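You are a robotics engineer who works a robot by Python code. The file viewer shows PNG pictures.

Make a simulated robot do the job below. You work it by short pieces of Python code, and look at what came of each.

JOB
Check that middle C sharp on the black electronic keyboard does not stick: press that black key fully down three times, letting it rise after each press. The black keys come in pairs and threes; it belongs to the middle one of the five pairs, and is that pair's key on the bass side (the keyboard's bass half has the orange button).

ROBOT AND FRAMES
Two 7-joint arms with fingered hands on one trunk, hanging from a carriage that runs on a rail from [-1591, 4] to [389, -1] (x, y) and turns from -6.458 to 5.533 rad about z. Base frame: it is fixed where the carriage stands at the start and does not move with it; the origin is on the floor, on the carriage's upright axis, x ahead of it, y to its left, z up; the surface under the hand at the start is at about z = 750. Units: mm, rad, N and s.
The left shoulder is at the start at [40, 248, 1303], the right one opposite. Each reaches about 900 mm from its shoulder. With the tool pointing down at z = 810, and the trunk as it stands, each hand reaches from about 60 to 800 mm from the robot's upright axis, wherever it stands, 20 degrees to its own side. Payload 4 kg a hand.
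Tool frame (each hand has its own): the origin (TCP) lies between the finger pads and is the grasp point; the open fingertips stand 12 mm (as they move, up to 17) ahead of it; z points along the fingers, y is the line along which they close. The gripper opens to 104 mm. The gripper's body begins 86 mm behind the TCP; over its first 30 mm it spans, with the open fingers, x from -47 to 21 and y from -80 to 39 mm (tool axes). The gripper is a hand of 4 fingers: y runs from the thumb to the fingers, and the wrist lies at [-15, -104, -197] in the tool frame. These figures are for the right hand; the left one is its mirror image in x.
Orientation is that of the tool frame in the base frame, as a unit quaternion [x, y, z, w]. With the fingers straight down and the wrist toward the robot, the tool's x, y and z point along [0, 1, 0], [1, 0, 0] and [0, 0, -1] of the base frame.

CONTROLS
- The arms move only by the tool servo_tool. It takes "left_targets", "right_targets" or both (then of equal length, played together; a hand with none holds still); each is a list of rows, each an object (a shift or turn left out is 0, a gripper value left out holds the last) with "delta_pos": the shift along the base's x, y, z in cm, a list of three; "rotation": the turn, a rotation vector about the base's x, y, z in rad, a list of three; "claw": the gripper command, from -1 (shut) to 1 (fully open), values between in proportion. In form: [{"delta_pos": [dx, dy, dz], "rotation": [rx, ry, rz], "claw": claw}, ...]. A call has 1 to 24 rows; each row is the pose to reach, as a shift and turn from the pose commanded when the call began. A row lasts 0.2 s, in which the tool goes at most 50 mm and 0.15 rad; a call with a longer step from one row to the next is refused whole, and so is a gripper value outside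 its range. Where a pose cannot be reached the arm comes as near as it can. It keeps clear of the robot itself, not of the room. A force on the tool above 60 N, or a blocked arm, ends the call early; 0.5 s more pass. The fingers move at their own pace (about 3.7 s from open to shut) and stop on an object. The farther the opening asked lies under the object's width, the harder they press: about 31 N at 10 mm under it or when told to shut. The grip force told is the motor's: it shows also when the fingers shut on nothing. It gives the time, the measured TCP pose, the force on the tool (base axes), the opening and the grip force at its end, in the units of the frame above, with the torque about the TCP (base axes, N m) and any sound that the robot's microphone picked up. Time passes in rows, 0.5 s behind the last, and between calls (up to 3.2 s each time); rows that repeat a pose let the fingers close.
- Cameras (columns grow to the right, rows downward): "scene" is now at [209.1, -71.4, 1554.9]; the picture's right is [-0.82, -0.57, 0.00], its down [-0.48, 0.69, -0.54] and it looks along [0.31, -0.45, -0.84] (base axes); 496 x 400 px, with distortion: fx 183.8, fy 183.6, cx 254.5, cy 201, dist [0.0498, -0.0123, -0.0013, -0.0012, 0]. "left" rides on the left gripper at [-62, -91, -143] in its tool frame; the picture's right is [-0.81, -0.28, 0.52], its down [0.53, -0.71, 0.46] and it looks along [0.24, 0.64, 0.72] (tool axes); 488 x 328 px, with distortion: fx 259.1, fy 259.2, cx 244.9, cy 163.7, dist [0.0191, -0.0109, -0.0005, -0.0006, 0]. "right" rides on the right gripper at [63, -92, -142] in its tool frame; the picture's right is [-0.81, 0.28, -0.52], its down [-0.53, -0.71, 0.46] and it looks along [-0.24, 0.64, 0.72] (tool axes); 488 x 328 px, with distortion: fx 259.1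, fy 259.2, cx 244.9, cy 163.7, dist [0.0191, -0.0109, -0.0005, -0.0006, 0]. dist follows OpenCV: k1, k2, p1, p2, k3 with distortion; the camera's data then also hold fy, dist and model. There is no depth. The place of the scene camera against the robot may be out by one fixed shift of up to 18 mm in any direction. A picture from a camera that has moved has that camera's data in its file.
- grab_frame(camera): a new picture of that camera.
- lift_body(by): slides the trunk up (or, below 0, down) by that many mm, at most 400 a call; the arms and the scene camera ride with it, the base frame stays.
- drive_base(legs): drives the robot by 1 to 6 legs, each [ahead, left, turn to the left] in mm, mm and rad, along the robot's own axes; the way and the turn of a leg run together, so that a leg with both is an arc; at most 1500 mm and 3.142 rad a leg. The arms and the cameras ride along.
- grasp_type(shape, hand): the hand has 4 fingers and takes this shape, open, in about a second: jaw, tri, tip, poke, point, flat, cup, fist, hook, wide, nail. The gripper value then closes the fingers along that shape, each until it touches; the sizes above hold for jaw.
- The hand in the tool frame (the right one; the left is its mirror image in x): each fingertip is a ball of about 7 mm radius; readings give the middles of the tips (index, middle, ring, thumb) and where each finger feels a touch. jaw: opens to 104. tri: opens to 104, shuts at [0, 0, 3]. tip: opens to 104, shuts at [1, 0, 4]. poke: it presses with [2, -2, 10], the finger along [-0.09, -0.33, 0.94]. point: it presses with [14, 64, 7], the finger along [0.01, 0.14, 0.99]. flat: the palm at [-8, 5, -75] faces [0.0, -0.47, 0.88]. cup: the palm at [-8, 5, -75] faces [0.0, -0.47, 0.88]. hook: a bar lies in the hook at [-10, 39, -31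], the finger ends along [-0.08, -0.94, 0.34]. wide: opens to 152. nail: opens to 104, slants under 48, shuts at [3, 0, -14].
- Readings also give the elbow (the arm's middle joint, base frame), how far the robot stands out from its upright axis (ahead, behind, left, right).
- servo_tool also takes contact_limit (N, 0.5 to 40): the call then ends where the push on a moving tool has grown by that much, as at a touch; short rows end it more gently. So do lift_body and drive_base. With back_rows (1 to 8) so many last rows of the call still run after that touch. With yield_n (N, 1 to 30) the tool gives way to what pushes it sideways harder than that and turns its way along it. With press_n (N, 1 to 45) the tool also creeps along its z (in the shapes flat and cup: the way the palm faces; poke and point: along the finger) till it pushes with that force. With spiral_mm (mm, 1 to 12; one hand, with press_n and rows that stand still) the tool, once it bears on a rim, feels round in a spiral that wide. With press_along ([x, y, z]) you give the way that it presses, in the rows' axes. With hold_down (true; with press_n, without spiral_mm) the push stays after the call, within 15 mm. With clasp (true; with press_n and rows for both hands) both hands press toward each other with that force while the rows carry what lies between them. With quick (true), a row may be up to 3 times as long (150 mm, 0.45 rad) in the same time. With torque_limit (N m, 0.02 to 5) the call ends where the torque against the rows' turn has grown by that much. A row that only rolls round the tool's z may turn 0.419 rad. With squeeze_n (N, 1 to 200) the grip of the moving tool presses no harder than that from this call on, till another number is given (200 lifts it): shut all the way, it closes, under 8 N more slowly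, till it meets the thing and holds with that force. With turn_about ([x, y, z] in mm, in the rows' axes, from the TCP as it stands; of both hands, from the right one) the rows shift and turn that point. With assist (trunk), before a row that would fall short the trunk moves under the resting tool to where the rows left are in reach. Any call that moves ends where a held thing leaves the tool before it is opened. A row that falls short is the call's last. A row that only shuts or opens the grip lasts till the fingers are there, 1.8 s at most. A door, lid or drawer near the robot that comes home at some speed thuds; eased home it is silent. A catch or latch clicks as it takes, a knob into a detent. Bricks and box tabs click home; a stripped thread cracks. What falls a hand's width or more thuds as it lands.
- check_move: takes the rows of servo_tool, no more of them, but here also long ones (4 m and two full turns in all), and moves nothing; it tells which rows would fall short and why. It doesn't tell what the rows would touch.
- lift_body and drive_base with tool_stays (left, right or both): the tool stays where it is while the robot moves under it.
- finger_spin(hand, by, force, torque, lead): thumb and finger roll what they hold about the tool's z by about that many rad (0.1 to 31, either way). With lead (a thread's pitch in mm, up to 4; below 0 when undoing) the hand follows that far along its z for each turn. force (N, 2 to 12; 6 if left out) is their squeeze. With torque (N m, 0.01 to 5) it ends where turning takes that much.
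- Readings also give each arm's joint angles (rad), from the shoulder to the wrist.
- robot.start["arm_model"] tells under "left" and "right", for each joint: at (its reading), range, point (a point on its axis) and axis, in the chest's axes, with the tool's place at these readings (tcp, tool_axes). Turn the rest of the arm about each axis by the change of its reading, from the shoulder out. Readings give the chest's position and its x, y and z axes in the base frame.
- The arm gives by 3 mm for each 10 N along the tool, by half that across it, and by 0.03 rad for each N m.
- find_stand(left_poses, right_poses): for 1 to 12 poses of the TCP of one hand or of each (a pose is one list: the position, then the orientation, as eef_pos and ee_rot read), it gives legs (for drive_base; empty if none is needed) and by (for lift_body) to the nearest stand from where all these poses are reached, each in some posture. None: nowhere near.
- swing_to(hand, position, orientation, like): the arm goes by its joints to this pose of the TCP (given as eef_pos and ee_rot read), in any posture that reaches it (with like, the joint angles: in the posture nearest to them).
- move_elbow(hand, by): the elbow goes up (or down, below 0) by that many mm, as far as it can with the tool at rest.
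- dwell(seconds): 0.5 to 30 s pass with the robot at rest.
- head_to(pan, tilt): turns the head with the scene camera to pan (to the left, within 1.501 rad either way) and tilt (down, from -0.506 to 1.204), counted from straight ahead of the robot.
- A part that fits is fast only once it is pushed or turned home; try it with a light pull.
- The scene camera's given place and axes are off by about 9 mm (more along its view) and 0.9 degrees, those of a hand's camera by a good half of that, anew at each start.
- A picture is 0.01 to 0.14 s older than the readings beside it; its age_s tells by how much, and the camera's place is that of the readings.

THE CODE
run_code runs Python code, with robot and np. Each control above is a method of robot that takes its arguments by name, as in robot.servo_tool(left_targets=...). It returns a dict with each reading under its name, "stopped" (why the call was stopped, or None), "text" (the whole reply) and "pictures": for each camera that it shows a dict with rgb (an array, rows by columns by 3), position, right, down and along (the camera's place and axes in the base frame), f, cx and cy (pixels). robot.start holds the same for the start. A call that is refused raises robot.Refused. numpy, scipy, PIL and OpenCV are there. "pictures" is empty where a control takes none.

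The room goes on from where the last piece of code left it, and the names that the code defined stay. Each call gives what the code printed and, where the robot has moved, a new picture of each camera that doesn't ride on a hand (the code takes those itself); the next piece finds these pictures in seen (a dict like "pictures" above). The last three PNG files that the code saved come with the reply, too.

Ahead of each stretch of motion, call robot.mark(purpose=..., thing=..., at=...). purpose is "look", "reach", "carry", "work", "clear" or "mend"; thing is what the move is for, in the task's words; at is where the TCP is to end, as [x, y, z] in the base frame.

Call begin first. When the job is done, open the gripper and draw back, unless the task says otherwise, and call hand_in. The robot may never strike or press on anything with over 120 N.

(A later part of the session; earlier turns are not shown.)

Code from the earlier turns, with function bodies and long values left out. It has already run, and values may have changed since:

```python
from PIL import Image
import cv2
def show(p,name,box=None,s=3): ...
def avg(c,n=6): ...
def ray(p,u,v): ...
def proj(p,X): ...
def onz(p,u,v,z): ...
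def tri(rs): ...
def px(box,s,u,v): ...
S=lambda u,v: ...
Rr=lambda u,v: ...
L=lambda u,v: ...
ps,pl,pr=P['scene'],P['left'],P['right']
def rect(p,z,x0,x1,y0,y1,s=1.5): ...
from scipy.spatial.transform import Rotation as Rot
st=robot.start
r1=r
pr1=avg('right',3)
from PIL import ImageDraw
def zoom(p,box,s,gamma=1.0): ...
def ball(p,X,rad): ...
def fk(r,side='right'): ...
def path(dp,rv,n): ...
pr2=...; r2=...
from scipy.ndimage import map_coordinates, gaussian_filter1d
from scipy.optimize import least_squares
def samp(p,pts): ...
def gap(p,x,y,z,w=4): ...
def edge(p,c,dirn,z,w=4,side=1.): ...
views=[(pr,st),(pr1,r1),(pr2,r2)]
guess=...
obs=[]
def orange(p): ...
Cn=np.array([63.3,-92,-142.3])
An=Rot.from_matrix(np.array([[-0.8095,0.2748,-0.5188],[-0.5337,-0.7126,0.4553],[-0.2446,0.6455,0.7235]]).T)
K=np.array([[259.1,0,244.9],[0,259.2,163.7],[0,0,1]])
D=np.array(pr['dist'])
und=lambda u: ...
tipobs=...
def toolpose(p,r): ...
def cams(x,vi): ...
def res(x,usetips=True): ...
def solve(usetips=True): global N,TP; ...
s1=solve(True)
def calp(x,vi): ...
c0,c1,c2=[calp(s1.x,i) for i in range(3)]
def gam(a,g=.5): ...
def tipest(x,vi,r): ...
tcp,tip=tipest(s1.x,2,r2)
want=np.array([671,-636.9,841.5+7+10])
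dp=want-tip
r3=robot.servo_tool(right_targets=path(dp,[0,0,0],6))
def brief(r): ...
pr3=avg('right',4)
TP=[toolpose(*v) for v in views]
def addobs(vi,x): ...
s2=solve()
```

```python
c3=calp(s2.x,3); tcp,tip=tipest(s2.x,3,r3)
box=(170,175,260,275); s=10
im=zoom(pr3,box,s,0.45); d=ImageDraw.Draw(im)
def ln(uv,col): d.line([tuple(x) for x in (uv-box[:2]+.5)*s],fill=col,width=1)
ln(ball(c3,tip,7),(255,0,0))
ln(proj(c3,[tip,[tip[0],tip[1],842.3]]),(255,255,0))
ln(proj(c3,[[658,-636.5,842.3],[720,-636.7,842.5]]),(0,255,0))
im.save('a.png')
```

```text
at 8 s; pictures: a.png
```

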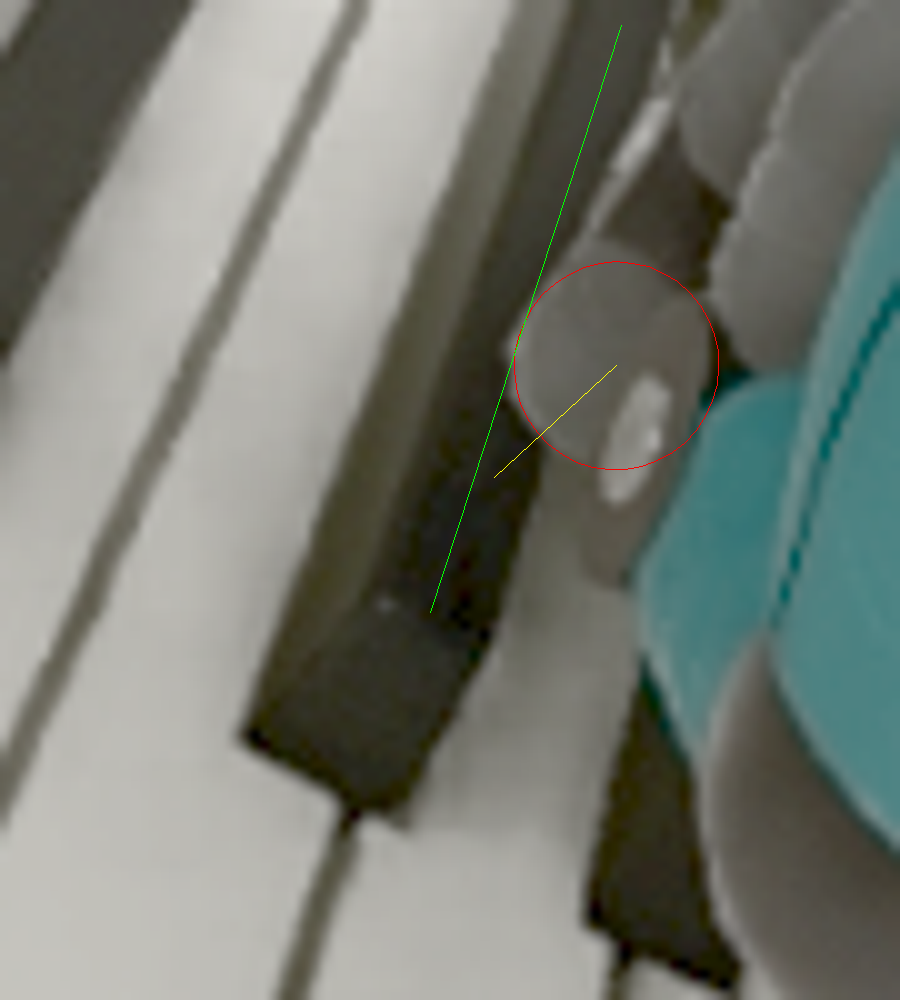

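```python
robot.mark(purpose="work",thing="middle C sharp key",at=[670.5,-639.2,843])
zs=[4,7,9.5,11.5,13,14.5,16,17,18,19,20,21]
rows=[{'delta_pos':[0,0.14,-z/10]} for z in zs]
r4=robot.servo_tool(right_targets=rows,contact_limit=4)
brief(r4); print(r4['stopped'])
pr4=avg('right',3); show(pr4,'r.png',None,3); zoom(pr4,box,10,.45).save('a.png')
```

```text
t: 9.7
right_eef_pos: [669.6, -639.3, 849.1]
right_ee_rot: [0.702, 0.705, 0.07, 0.07]
right_ft_force: [0.7, -1.0, 1.1]
right_wrist_torque: [0.03, 0.02, 0.02]
right_finger_force: 0.1
right_fingertips: [[1.9, -0.9, 2.7], [-8.2, -4.4, -47.1], [-24.9, -7.1, -54.9], [6.3, -3.2, -41.0]]
right_touch: [[5.5, 2.7, 10.7], -, -, -]
right_joint angles: [0.183, 1.421, -0.831, 1.295, -0.435, 0.176, 1.897]
heard: click
stopped in row 8 (right hand): the force on the tool changed by as much as was asked; the commanded pose now lies on the row's line, as far along as the tool got
stopped in row 8 (right hand): the force on the tool changed by as much as was asked; the commanded pose now lies on the row's line, as far along as the tool got
at 10 s; pictures: scene, r.png, a.png
```

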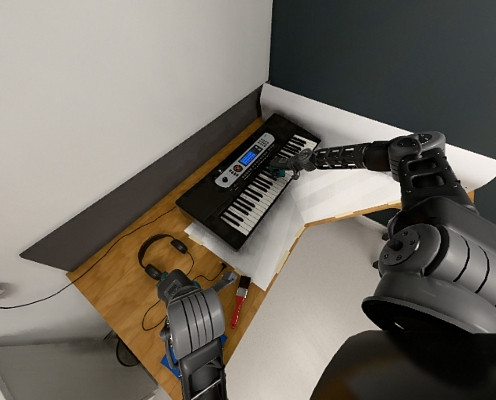

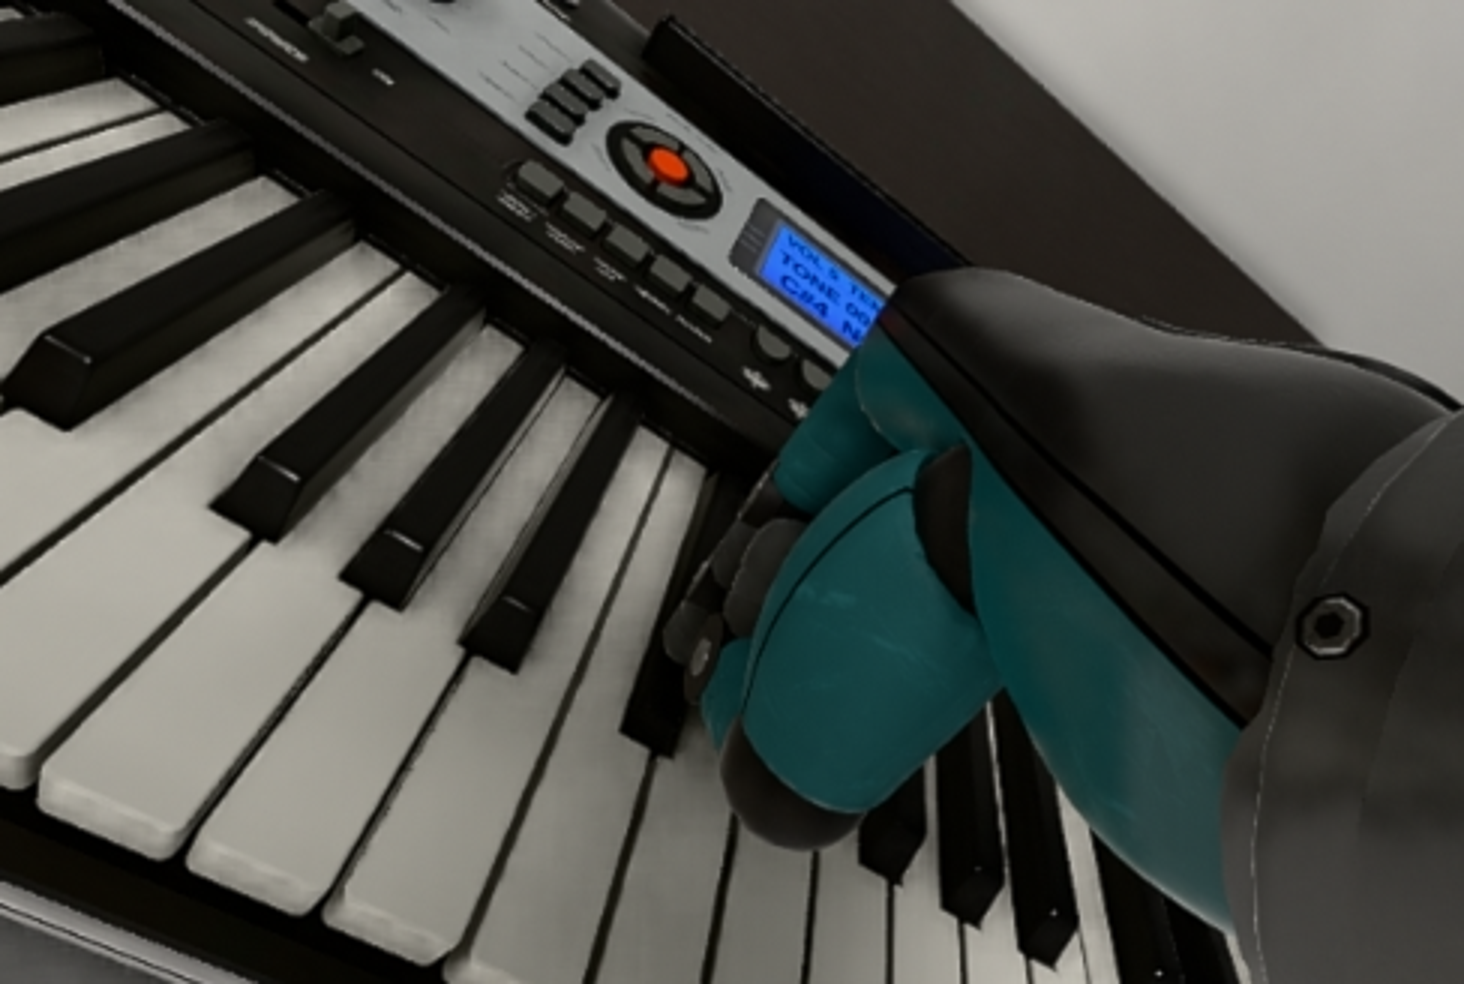

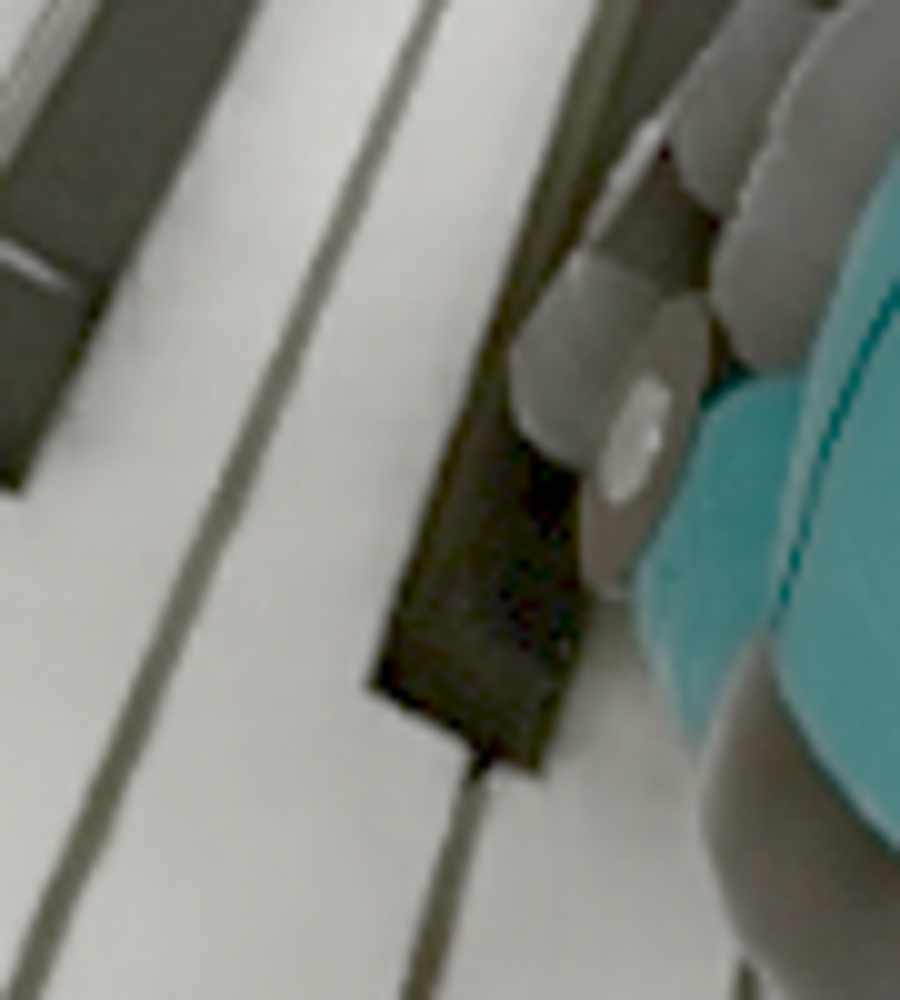

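```python
views.append((pr4,r4)); TP=[toolpose(*v) for v in views]; addobs(4,s2.x); s3=solve()
c3=calp(s3.x,3); c4=calp(s3.x,4)
print(tipest(s3.x,3,r3),tipest(s3.x,4,r4),fk(r3)[0],fk(r4)[0])
def ony(p,uv,y):
    o,d=ray(p,*uv); return o+d*(y-o[1])/d[1]
def onx(p,uv,x):
    o,d=ray(p,*uv); return o+d*(x-o[0])/d[0]
a=ony(c3,px(box,10,492,640),-641.3); print(a, ony(c4,px(box,10,583,645),-641.3),onx(c4,px(box,10,583,645),a[0]))
Image.fromarray(np.hstack([gam(rect(c,s3.x[8],635,760,-590,-660,8),.4) for c in (c3,c4)])).save('a.png')
zoom(pr4,(240,60,310,125),12).save('b.png')
```

```text
28
x [  -7.09     2.108   -3.141    0.001    0.004    0.004  648.174 -639.305  832.295   -0.004   22.469  839.542 -568.249  867.032   -0.004   -0.002]
sd [1.039 1.375 2.271 0.002 0.002 0.002 1.975 1.056 2.029 0.003 0.069 2.874 1.222 2.1   0.004 0.003]
rms 0.37669451386899067 [[ 0.011  0.207 -0.083  0.    -0.     0.   ]
 [ 0.201 -0.821  0.545 -0.001 -0.     0.001]
 [-0.677  0.421 -0.494 -0.     0.001 -0.   ]
 [-0.076 -0.523 -0.573 -0.     0.    -0.   ]
 [ 0.504  0.651  0.625  0.002 -0.    -0.   ]]
(array([ 670.277, -641.   ,  861.221]), array([ 670.384, -638.391,  858.601])) (array([ 670.241, -637.772,  848.882]), array([ 669.88 , -635.865,  846.063])) [ 670.408 -641.174  861.473] [ 670.318 -637.259  849.007]
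[ 657.259 -641.3    843.162] [ 654.597 -641.3    838.69 ] [ 657.259 -642.848  835.132]
at 10 s; pictures: a.png, b.png
```

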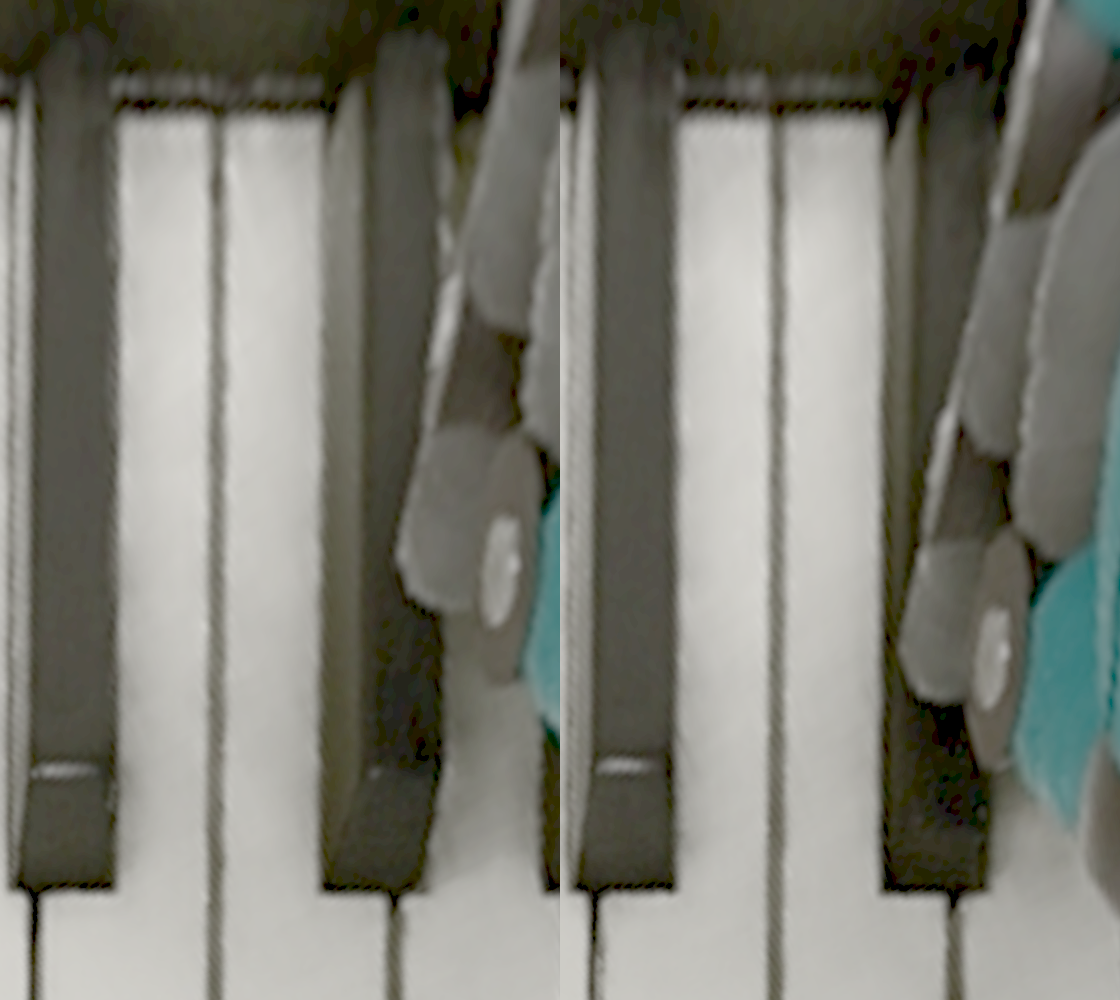

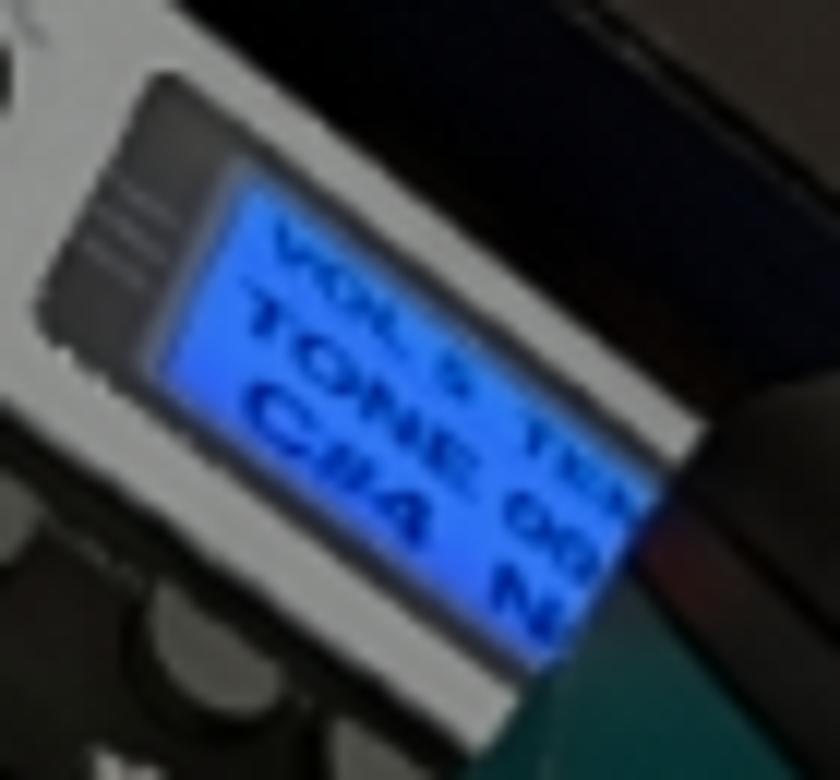

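```python
robot.mark(purpose="work",thing="middle C sharp key",at=[670.3,-639,861])
r5=robot.servo_tool(right_targets=[{'delta_pos':[0,0,z]} for z in (.4,.9,1.2)])
brief(r5)
pr5=avg('right',3)
views.append((pr5,r5)); TP=[toolpose(*v) for v in views]; addobs(5,s3.x); s4=solve()
print(tipest(s4.x,5,r5),fk(r5)[0])
Image.fromarray(np.hstack([gam(rect(calp(s4.x,i),s4.x[8],635,760,-590,-660,7),.4) for i in (3,4,5)])).save('a.png')
show(pr5,'r.png',None,2)
```

```text
t: 10.8
right_eef_pos: [670.3, -637.8, 860.0]
right_ee_rot: [0.702, 0.705, 0.07, 0.07]
right_ft_force: [0.0, 0.2, 0.1]
right_wrist_torque: [-0.01, -0.03, -0.01]
right_finger_force: 0.0
right_fingertips: [[2.2, -0.7, 1.7], [-8.2, -4.4, -47.1], [-24.9, -7.1, -54.9], [6.3, -3.2, -41.0]]
right_joint angles: [0.194, 1.454, -0.845, 1.325, -0.436, 0.171, 1.922]
28
x [  -7.041    2.031   -3.196    0.001    0.004    0.005  648.166 -639.366  832.395   -0.005   22.459  839.481 -568.499  867.193   -0.004   -0.002]
sd [1.036 1.371 2.272 0.002 0.002 0.002 1.954 1.034 1.997 0.003 0.067 2.821 1.172 2.031 0.004 0.003]
rms 0.38391604256307954 [[ 0.026  0.221 -0.086  0.    -0.     0.   ]
 [ 0.192 -0.841  0.564 -0.002 -0.     0.   ]
 [-0.67   0.315 -0.471 -0.     0.001 -0.   ]
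 [-0.047 -0.638 -0.543 -0.     0.    -0.   ]
 [ 0.541  0.536  0.663  0.002 -0.    -0.   ]
 [-0.069  0.281 -0.084  0.001  0.     0.001]]
(array([ 670.054, -637.656,  859.74 ]), array([ 669.693, -635.454,  857.94 ])) [ 670.603 -637.148  860.608]
at 11 s; pictures: scene, a.png, r.png
```

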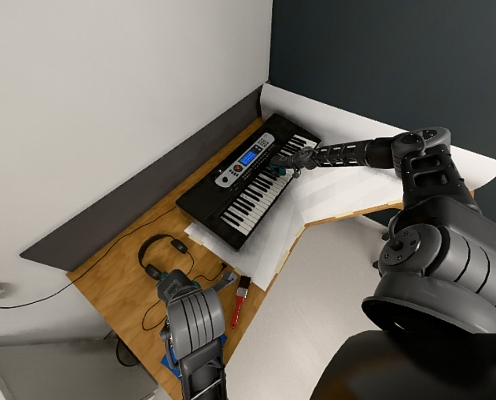

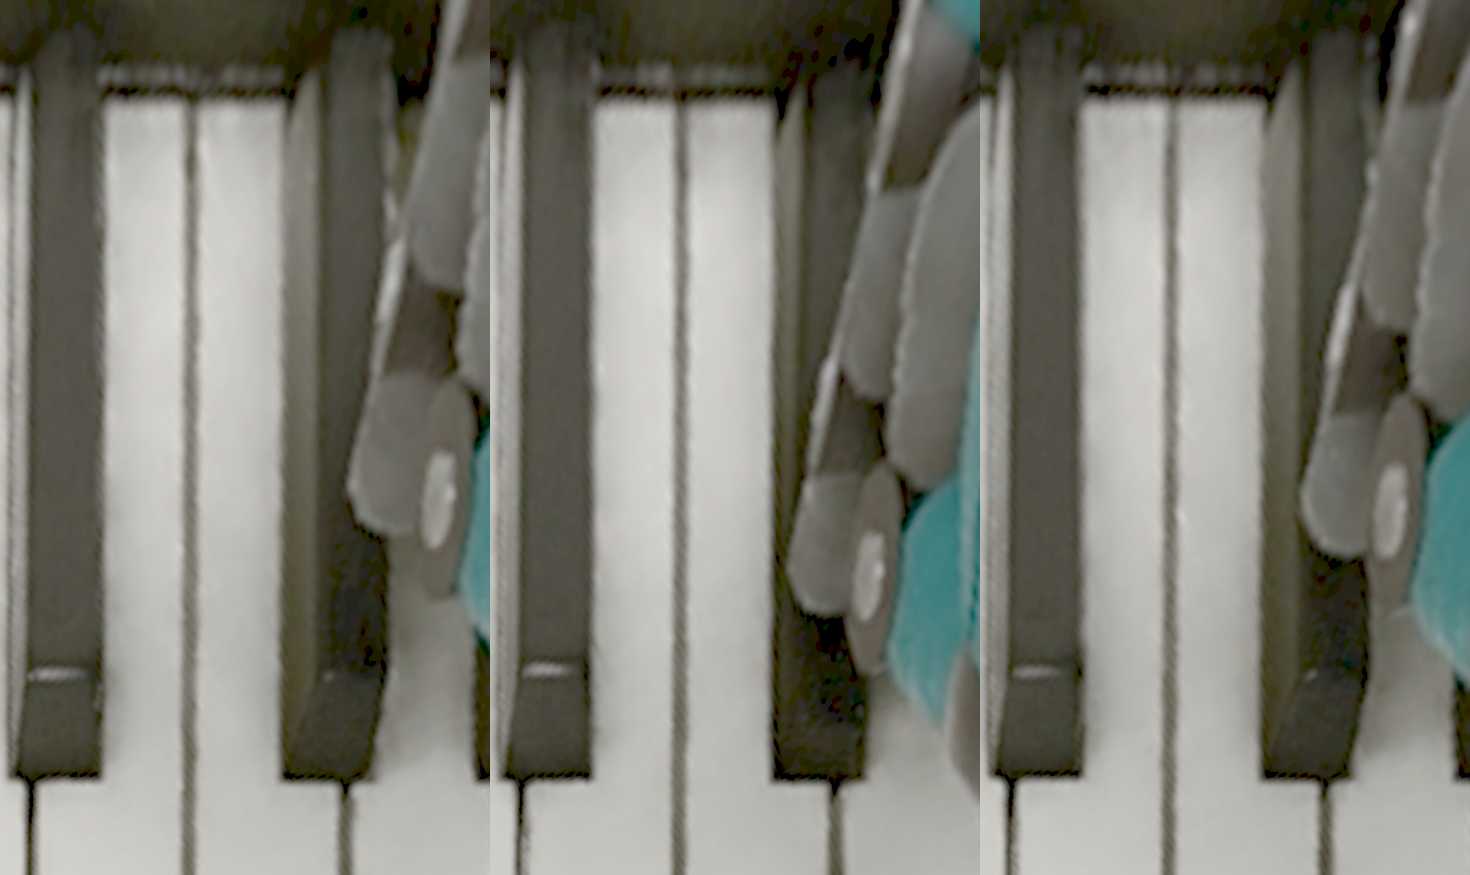

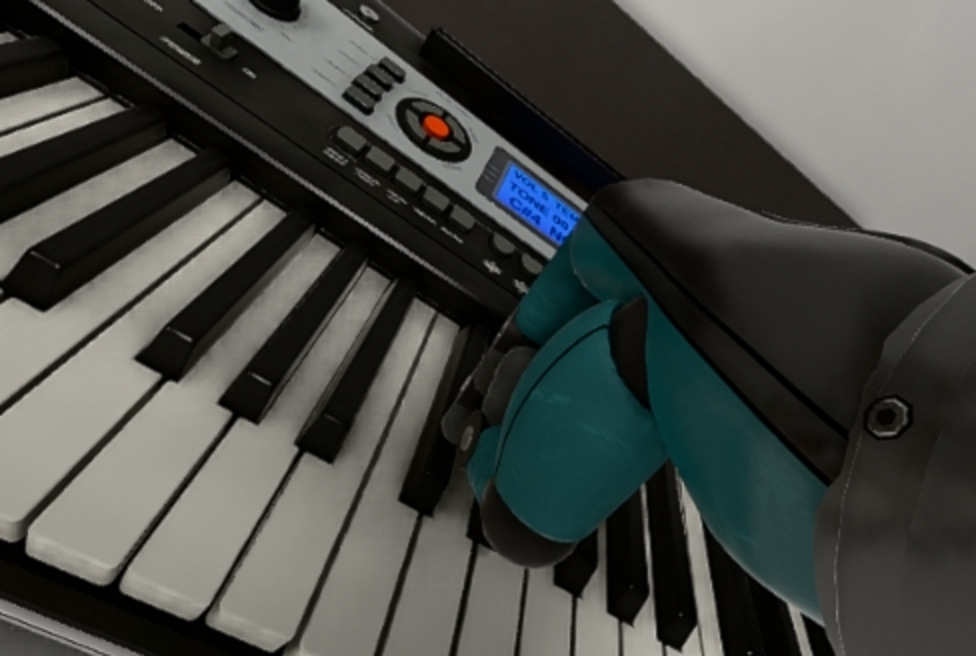

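```python
def press(dy=0):
    robot.mark(purpose="work",thing="middle C sharp key",at=[670.3,-638.7,848])
    zs=[3,5.5,7.5,9.5,11,12.5,14,15,16,17,18,19]
    r=robot.servo_tool(right_targets=[{'delta_pos':[0,dy/10,-z/10]} for z in zs],contact_limit=5)
    brief(r); return r,avg('right',3)
def rise():
    robot.mark(purpose="work",thing="middle C sharp key",at=[670.3,-638.7,860])
    r=robot.servo_tool(right_targets=[{'delta_pos':[0,0,z]} for z in (.4,.9,1.2)])
    brief(r); return r,avg('right',3)
r6,pr6=press(-0.8)
if r6['stopped']:
    r7,pr7=rise()
    for p,r in ((pr6,r6),(pr7,r7)):
        views.append((p,r)); TP=[toolpose(*v) for v in views]; addobs(len(views)-1,s4.x)
    s5=solve(); print(tipest(s5.x,6,r6),tipest(s5.x,7,r7))
    Image.fromarray(np.hstack([gam(rect(calp(s5.x,i),s5.x[8],635,760,-590,-660,7),.4) for i in (4,6,7)])).save('a.png')
show(pr6,'r.png',None,2)
```

```text
t: 13.0
right_eef_pos: [670.5, -638.8, 849.2]
right_ee_rot: [0.702, 0.705, 0.071, 0.069]
right_ft_force: [0.1, -0.3, 1.2]
right_wrist_torque: [-0.02, 0.01, 0.01]
right_finger_force: 0.1
right_fingertips: [[2.1, 0.2, 3.2], [-8.2, -4.4, -47.1], [-24.9, -7.1, -54.9], [6.3, -3.2, -41.0]]
right_touch: [[5.5, 3.3, 10.7], -, -, -]
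right_joint angles: [0.188, 1.419, -0.834, 1.29, -0.431, 0.18, 1.894]
heard: click
stopped in row 9 (right hand): the force on the tool changed by as much as was asked; the commanded pose now lies on the row's line, as far along as the tool got
t: 14.0
right_eef_pos: [670.0, -641.1, 860.5]
right_ee_rot: [0.702, 0.705, 0.07, 0.07]
right_ft_force: [0.1, 0.1, -0.5]
right_wrist_torque: [0.01, -0.05, -0.02]
right_finger_force: 0.0
right_fingertips: [[1.8, 1.1, 3.5], [-8.2, -4.4, -47.1], [-24.9, -7.1, -54.9], [6.3, -3.2, -41.0]]
right_joint angles: [0.199, 1.452, -0.848, 1.316, -0.433, 0.176, 1.918]
28
29
x [  -7.028    1.976   -3.278    0.001    0.004    0.006  648.095 -639.291  832.586   -0.006   22.445  839.266 -568.615  867.454   -0.004   -0.003]
sd [1.033 1.368 2.273 0.002 0.002 0.002 1.93  1.013 1.969 0.003 0.065 2.744 1.123 1.958 0.003 0.003]
rms 0.3936352058777021 [[ 0.046  0.237 -0.092  0.    -0.     0.   ]
 [ 0.178 -0.806  0.578 -0.002 -0.     0.   ]
 [-0.687  0.302 -0.421 -0.001  0.001 -0.   ]
 [-0.051 -0.642 -0.477 -0.     0.    -0.   ]
 [ 0.539  0.537  0.742  0.001 -0.    -0.   ]
 [-0.071  0.275 -0.015  0.001  0.     0.001]
 [-0.097 -0.341  0.398  0.001 -0.    -0.   ]
 [ 0.109  0.323 -0.68   0.001  0.    -0.   ]]
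(array([ 670.514, -638.796,  848.768]), array([ 671.331, -636.683,  845.677])) (array([ 670.156, -639.524,  859.898]), array([ 671.916, -637.712,  856.685]))
at 14 s; pictures: scene, a.png, r.png
```

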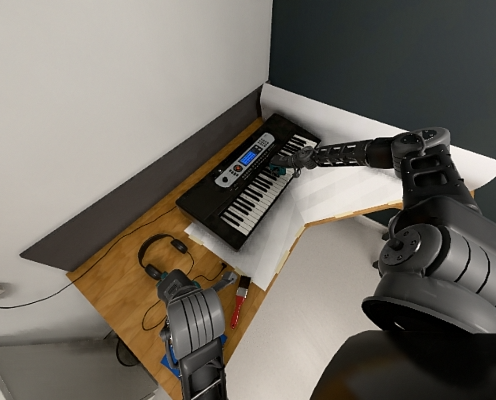

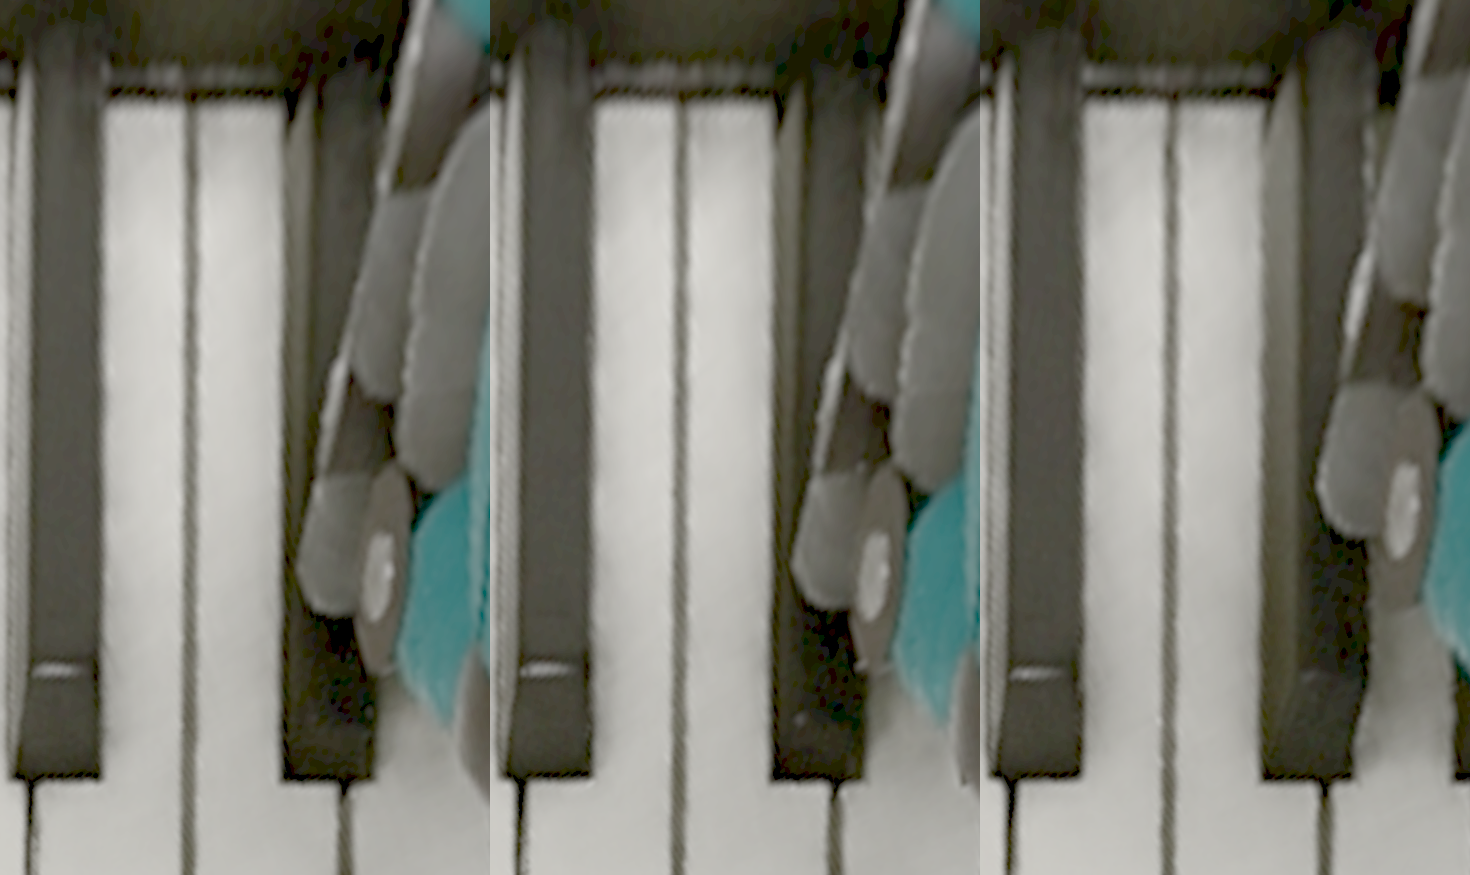

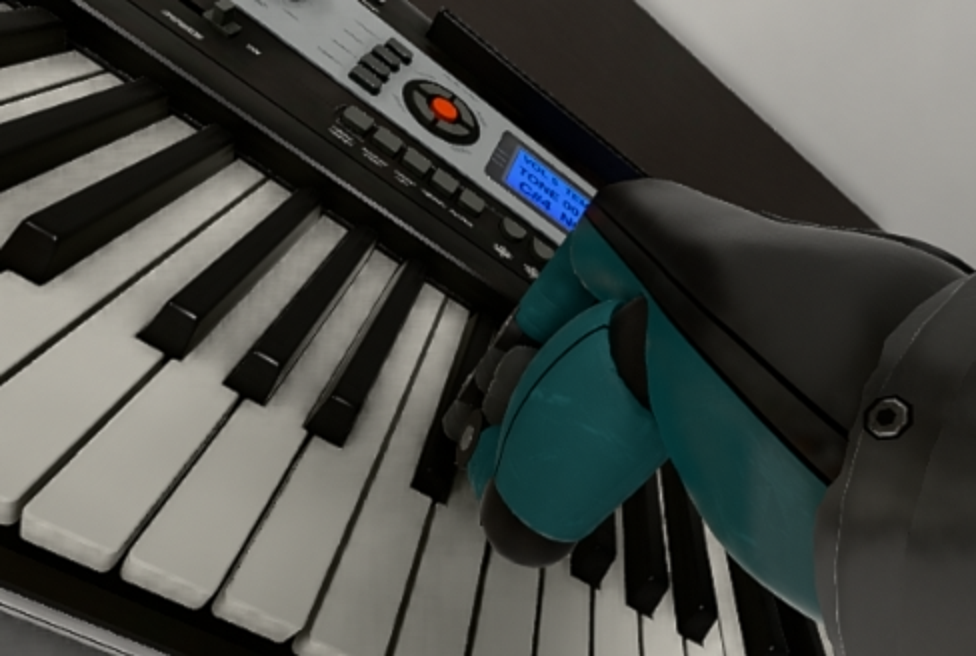

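```python
r8,pr8=press(0)
if r8['stopped']:
    pts=[(0,0,5),(0,0,14),(-5,-2,30),(-18,-8,52),(-38,-18,76),(-60,-29,98),(-78,-37,114),(-85,-40,120)]
    rows=[{'delta_pos':[a/10 for a in q]} for q in pts]
    t=robot.check_move(right_targets=rows)['text']; print(t)
    if t.startswith('every'):
        robot.mark(purpose="clear",thing="middle C sharp key",at=(np.array(r8['right_eef_pos'])+pts[-1]).tolist())
        for q in rows[4:]: q['claw']=1
        r9=robot.servo_tool(right_targets=rows); brief(r9)
        pr9=avg('right',5); show(pr9,'r.png',None,3)
        views.append((pr8,r8)); TP=[toolpose(*v) for v in views]; addobs(8,s5.x); s6=solve()
        views.append((pr9,r9)); TP=[toolpose(*v) for v in views]; xx=np.r_[s6.x,np.zeros(6)]
        Image.fromarray(np.hstack([gam(rect(calp(xx,i),xx[8],635,760,-590,-675,6),.4) for i in (8,9)])).save('a.png')
        Image.fromarray(rect(calp(xx,9),865,800,880,-600,-730,6)).save('b.png')
```

```text
t: 16.3
right_eef_pos: [669.4, -639.7, 848.5]
right_ee_rot: [0.702, 0.705, 0.07, 0.07]
right_ft_force: [-0.8, 0.5, 1.0]
right_wrist_torque: [0.0, 0.0, 0.0]
right_finger_force: 0.1
right_fingertips: [[3.3, 0.2, 3.0], [-8.2, -4.4, -47.1], [-24.9, -7.1, -54.9], [6.3, -3.2, -41.0]]
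right_touch: [[5.0, 2.9, 11.2], -, -, -]
right_joint angles: [0.195, 1.419, -0.841, 1.288, -0.429, 0.18, 1.892]
heard: click
stopped in row 9 (right hand): the force on the tool changed by as much as was asked; the commanded pose now lies on the row's line, as far along as the tool got
every row is in reach
right fingertips at the last pose, as now bent (base frame): [[585.0, -676.0, 966.0], [572.0, -688.0, 1014.0], [567.0, -704.0, 1022.0], [574.0, -673.0, 1009.0]]
t: 18.4
right_eef_pos: [586.0, -680.2, 967.7]
right_ee_rot: [0.702, 0.705, 0.07, 0.071]
right_ft_force: [0.1, 0.6, -0.3]
right_wrist_torque: [-0.01, -0.02, 0.0]
right_finger_force: 0.0
right_fingertips: [[0.9, 0.1, 3.1], [-8.2, -4.4, -47.1], [-24.9, -7.1, -54.9], [6.3, -3.2, -41.0]]
right_joint angles: [0.356, 1.885, -1.183, 1.576, 0.417, 0.297, 1.285]
28
x [  -6.979    1.958   -3.374    0.001    0.004    0.007  647.941 -639.287  832.754   -0.006   22.433  839.093 -568.811  867.573   -0.004   -0.003]
sd [1.034 1.368 2.276 0.002 0.002 0.002 1.924 1.008 1.962 0.003 0.065 2.717 1.11  1.933 0.003 0.003]
rms 0.4045840623997083 [[ 0.065  0.25  -0.085 -0.    -0.     0.   ]
 [ 0.17  -0.824  0.576 -0.003 -0.     0.001]
 [-0.753  0.227 -0.392 -0.001  0.001 -0.   ]
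 [-0.119 -0.716 -0.44  -0.001  0.    -0.   ]
 [ 0.469  0.466  0.791  0.001 -0.    -0.   ]
 [-0.138  0.201  0.027  0.     0.     0.001]
 [-0.165 -0.412  0.444  0.001  0.    -0.   ]
 [ 0.041  0.249 -0.639  0.     0.    -0.   ]
 [ 0.377  0.402 -0.21   0.001 -0.    -0.   ]]
at 18 s; pictures: scene, r.png, a.png, b.png
```

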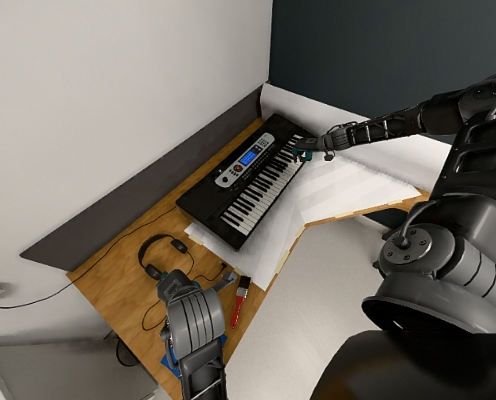

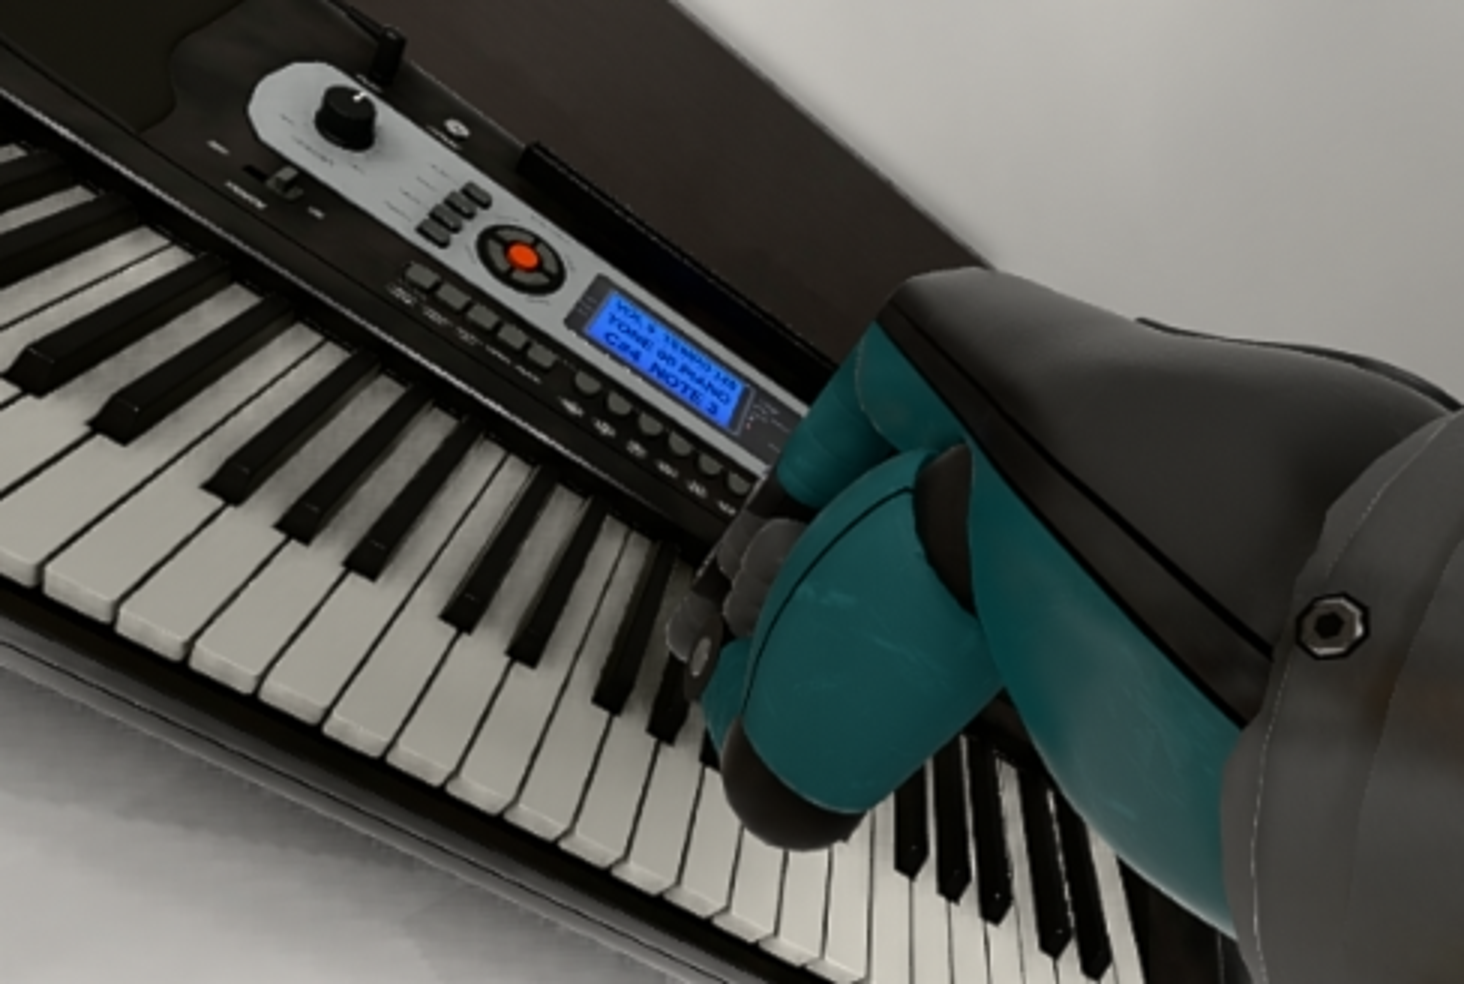

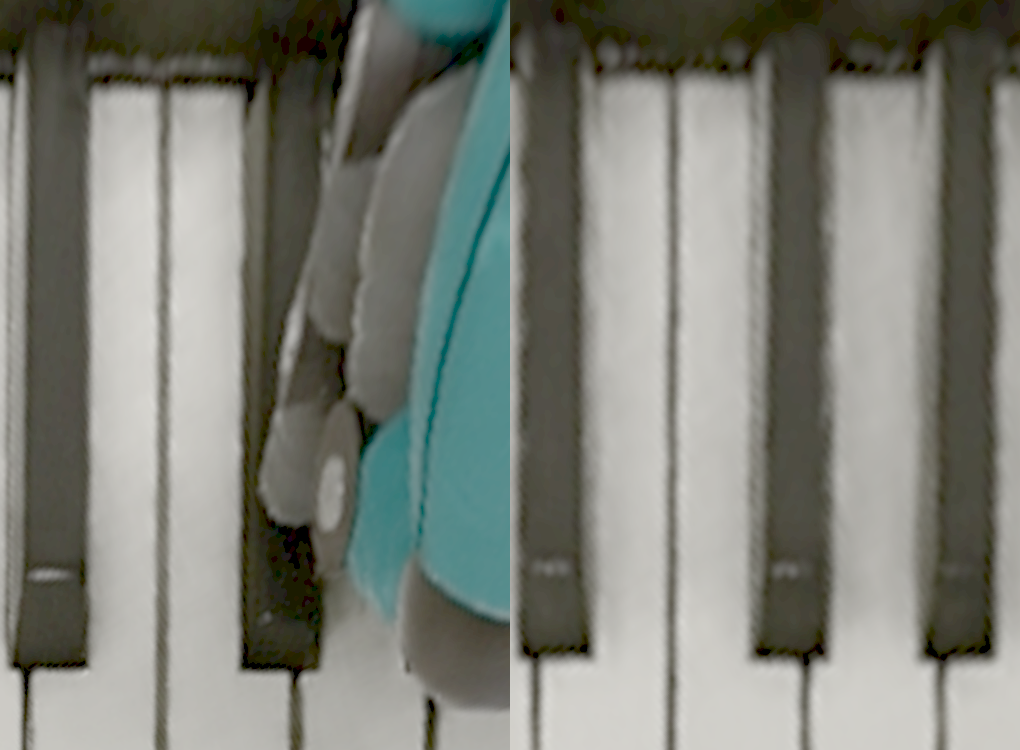

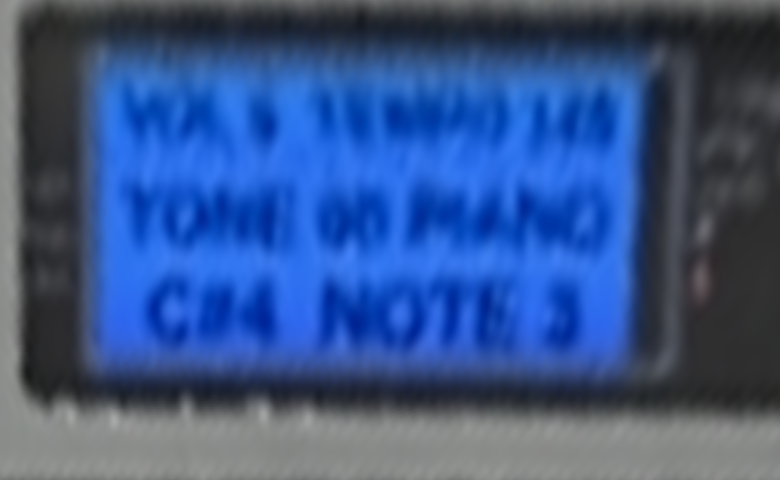

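```python
robot.mark(purpose="clear",thing="middle C sharp key",at=list(map(float,r9['right_eef_pos'])))
r=robot.grasp_type(shape='jaw',hand='right'); brief(r); print(r['right_opening'])
show(avg('right',3),'r.png',None,3)
```

```text
t: 19.3
right_eef_pos: [585.9, -680.3, 967.7]
right_ee_rot: [0.702, 0.705, 0.07, 0.071]
right_ft_force: [0.7, -0.1, -0.6]
right_wrist_torque: [0.04, -0.01, 0.01]
right_finger_force: 0.1
right_fingertips: [[4.7, 57.2, 2.5], [-9.3, 51.5, 4.0], [-28.5, 50.9, 1.6], [-0.4, -57.1, 2.3]]
right_joint angles: [0.356, 1.885, -1.183, 1.574, 0.417, 0.298, 1.286]
92.6
at 19 s; pictures: scene, r.png
```

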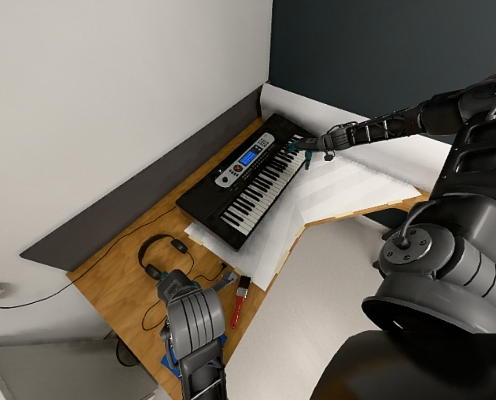

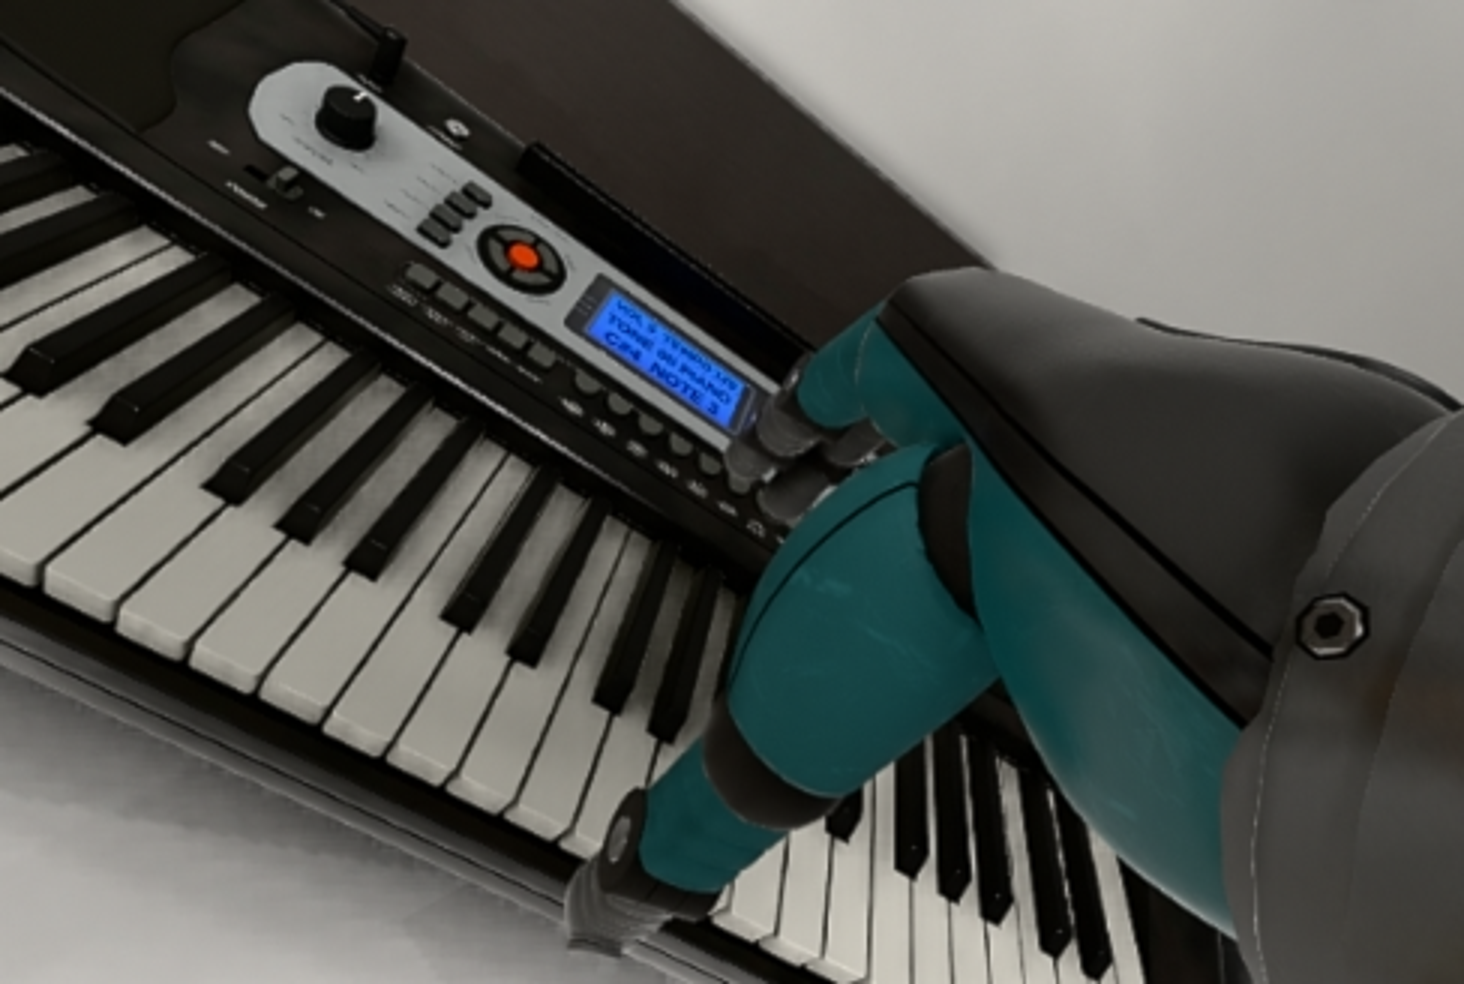

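Request:
hand_in()

```text
Handed in.
```

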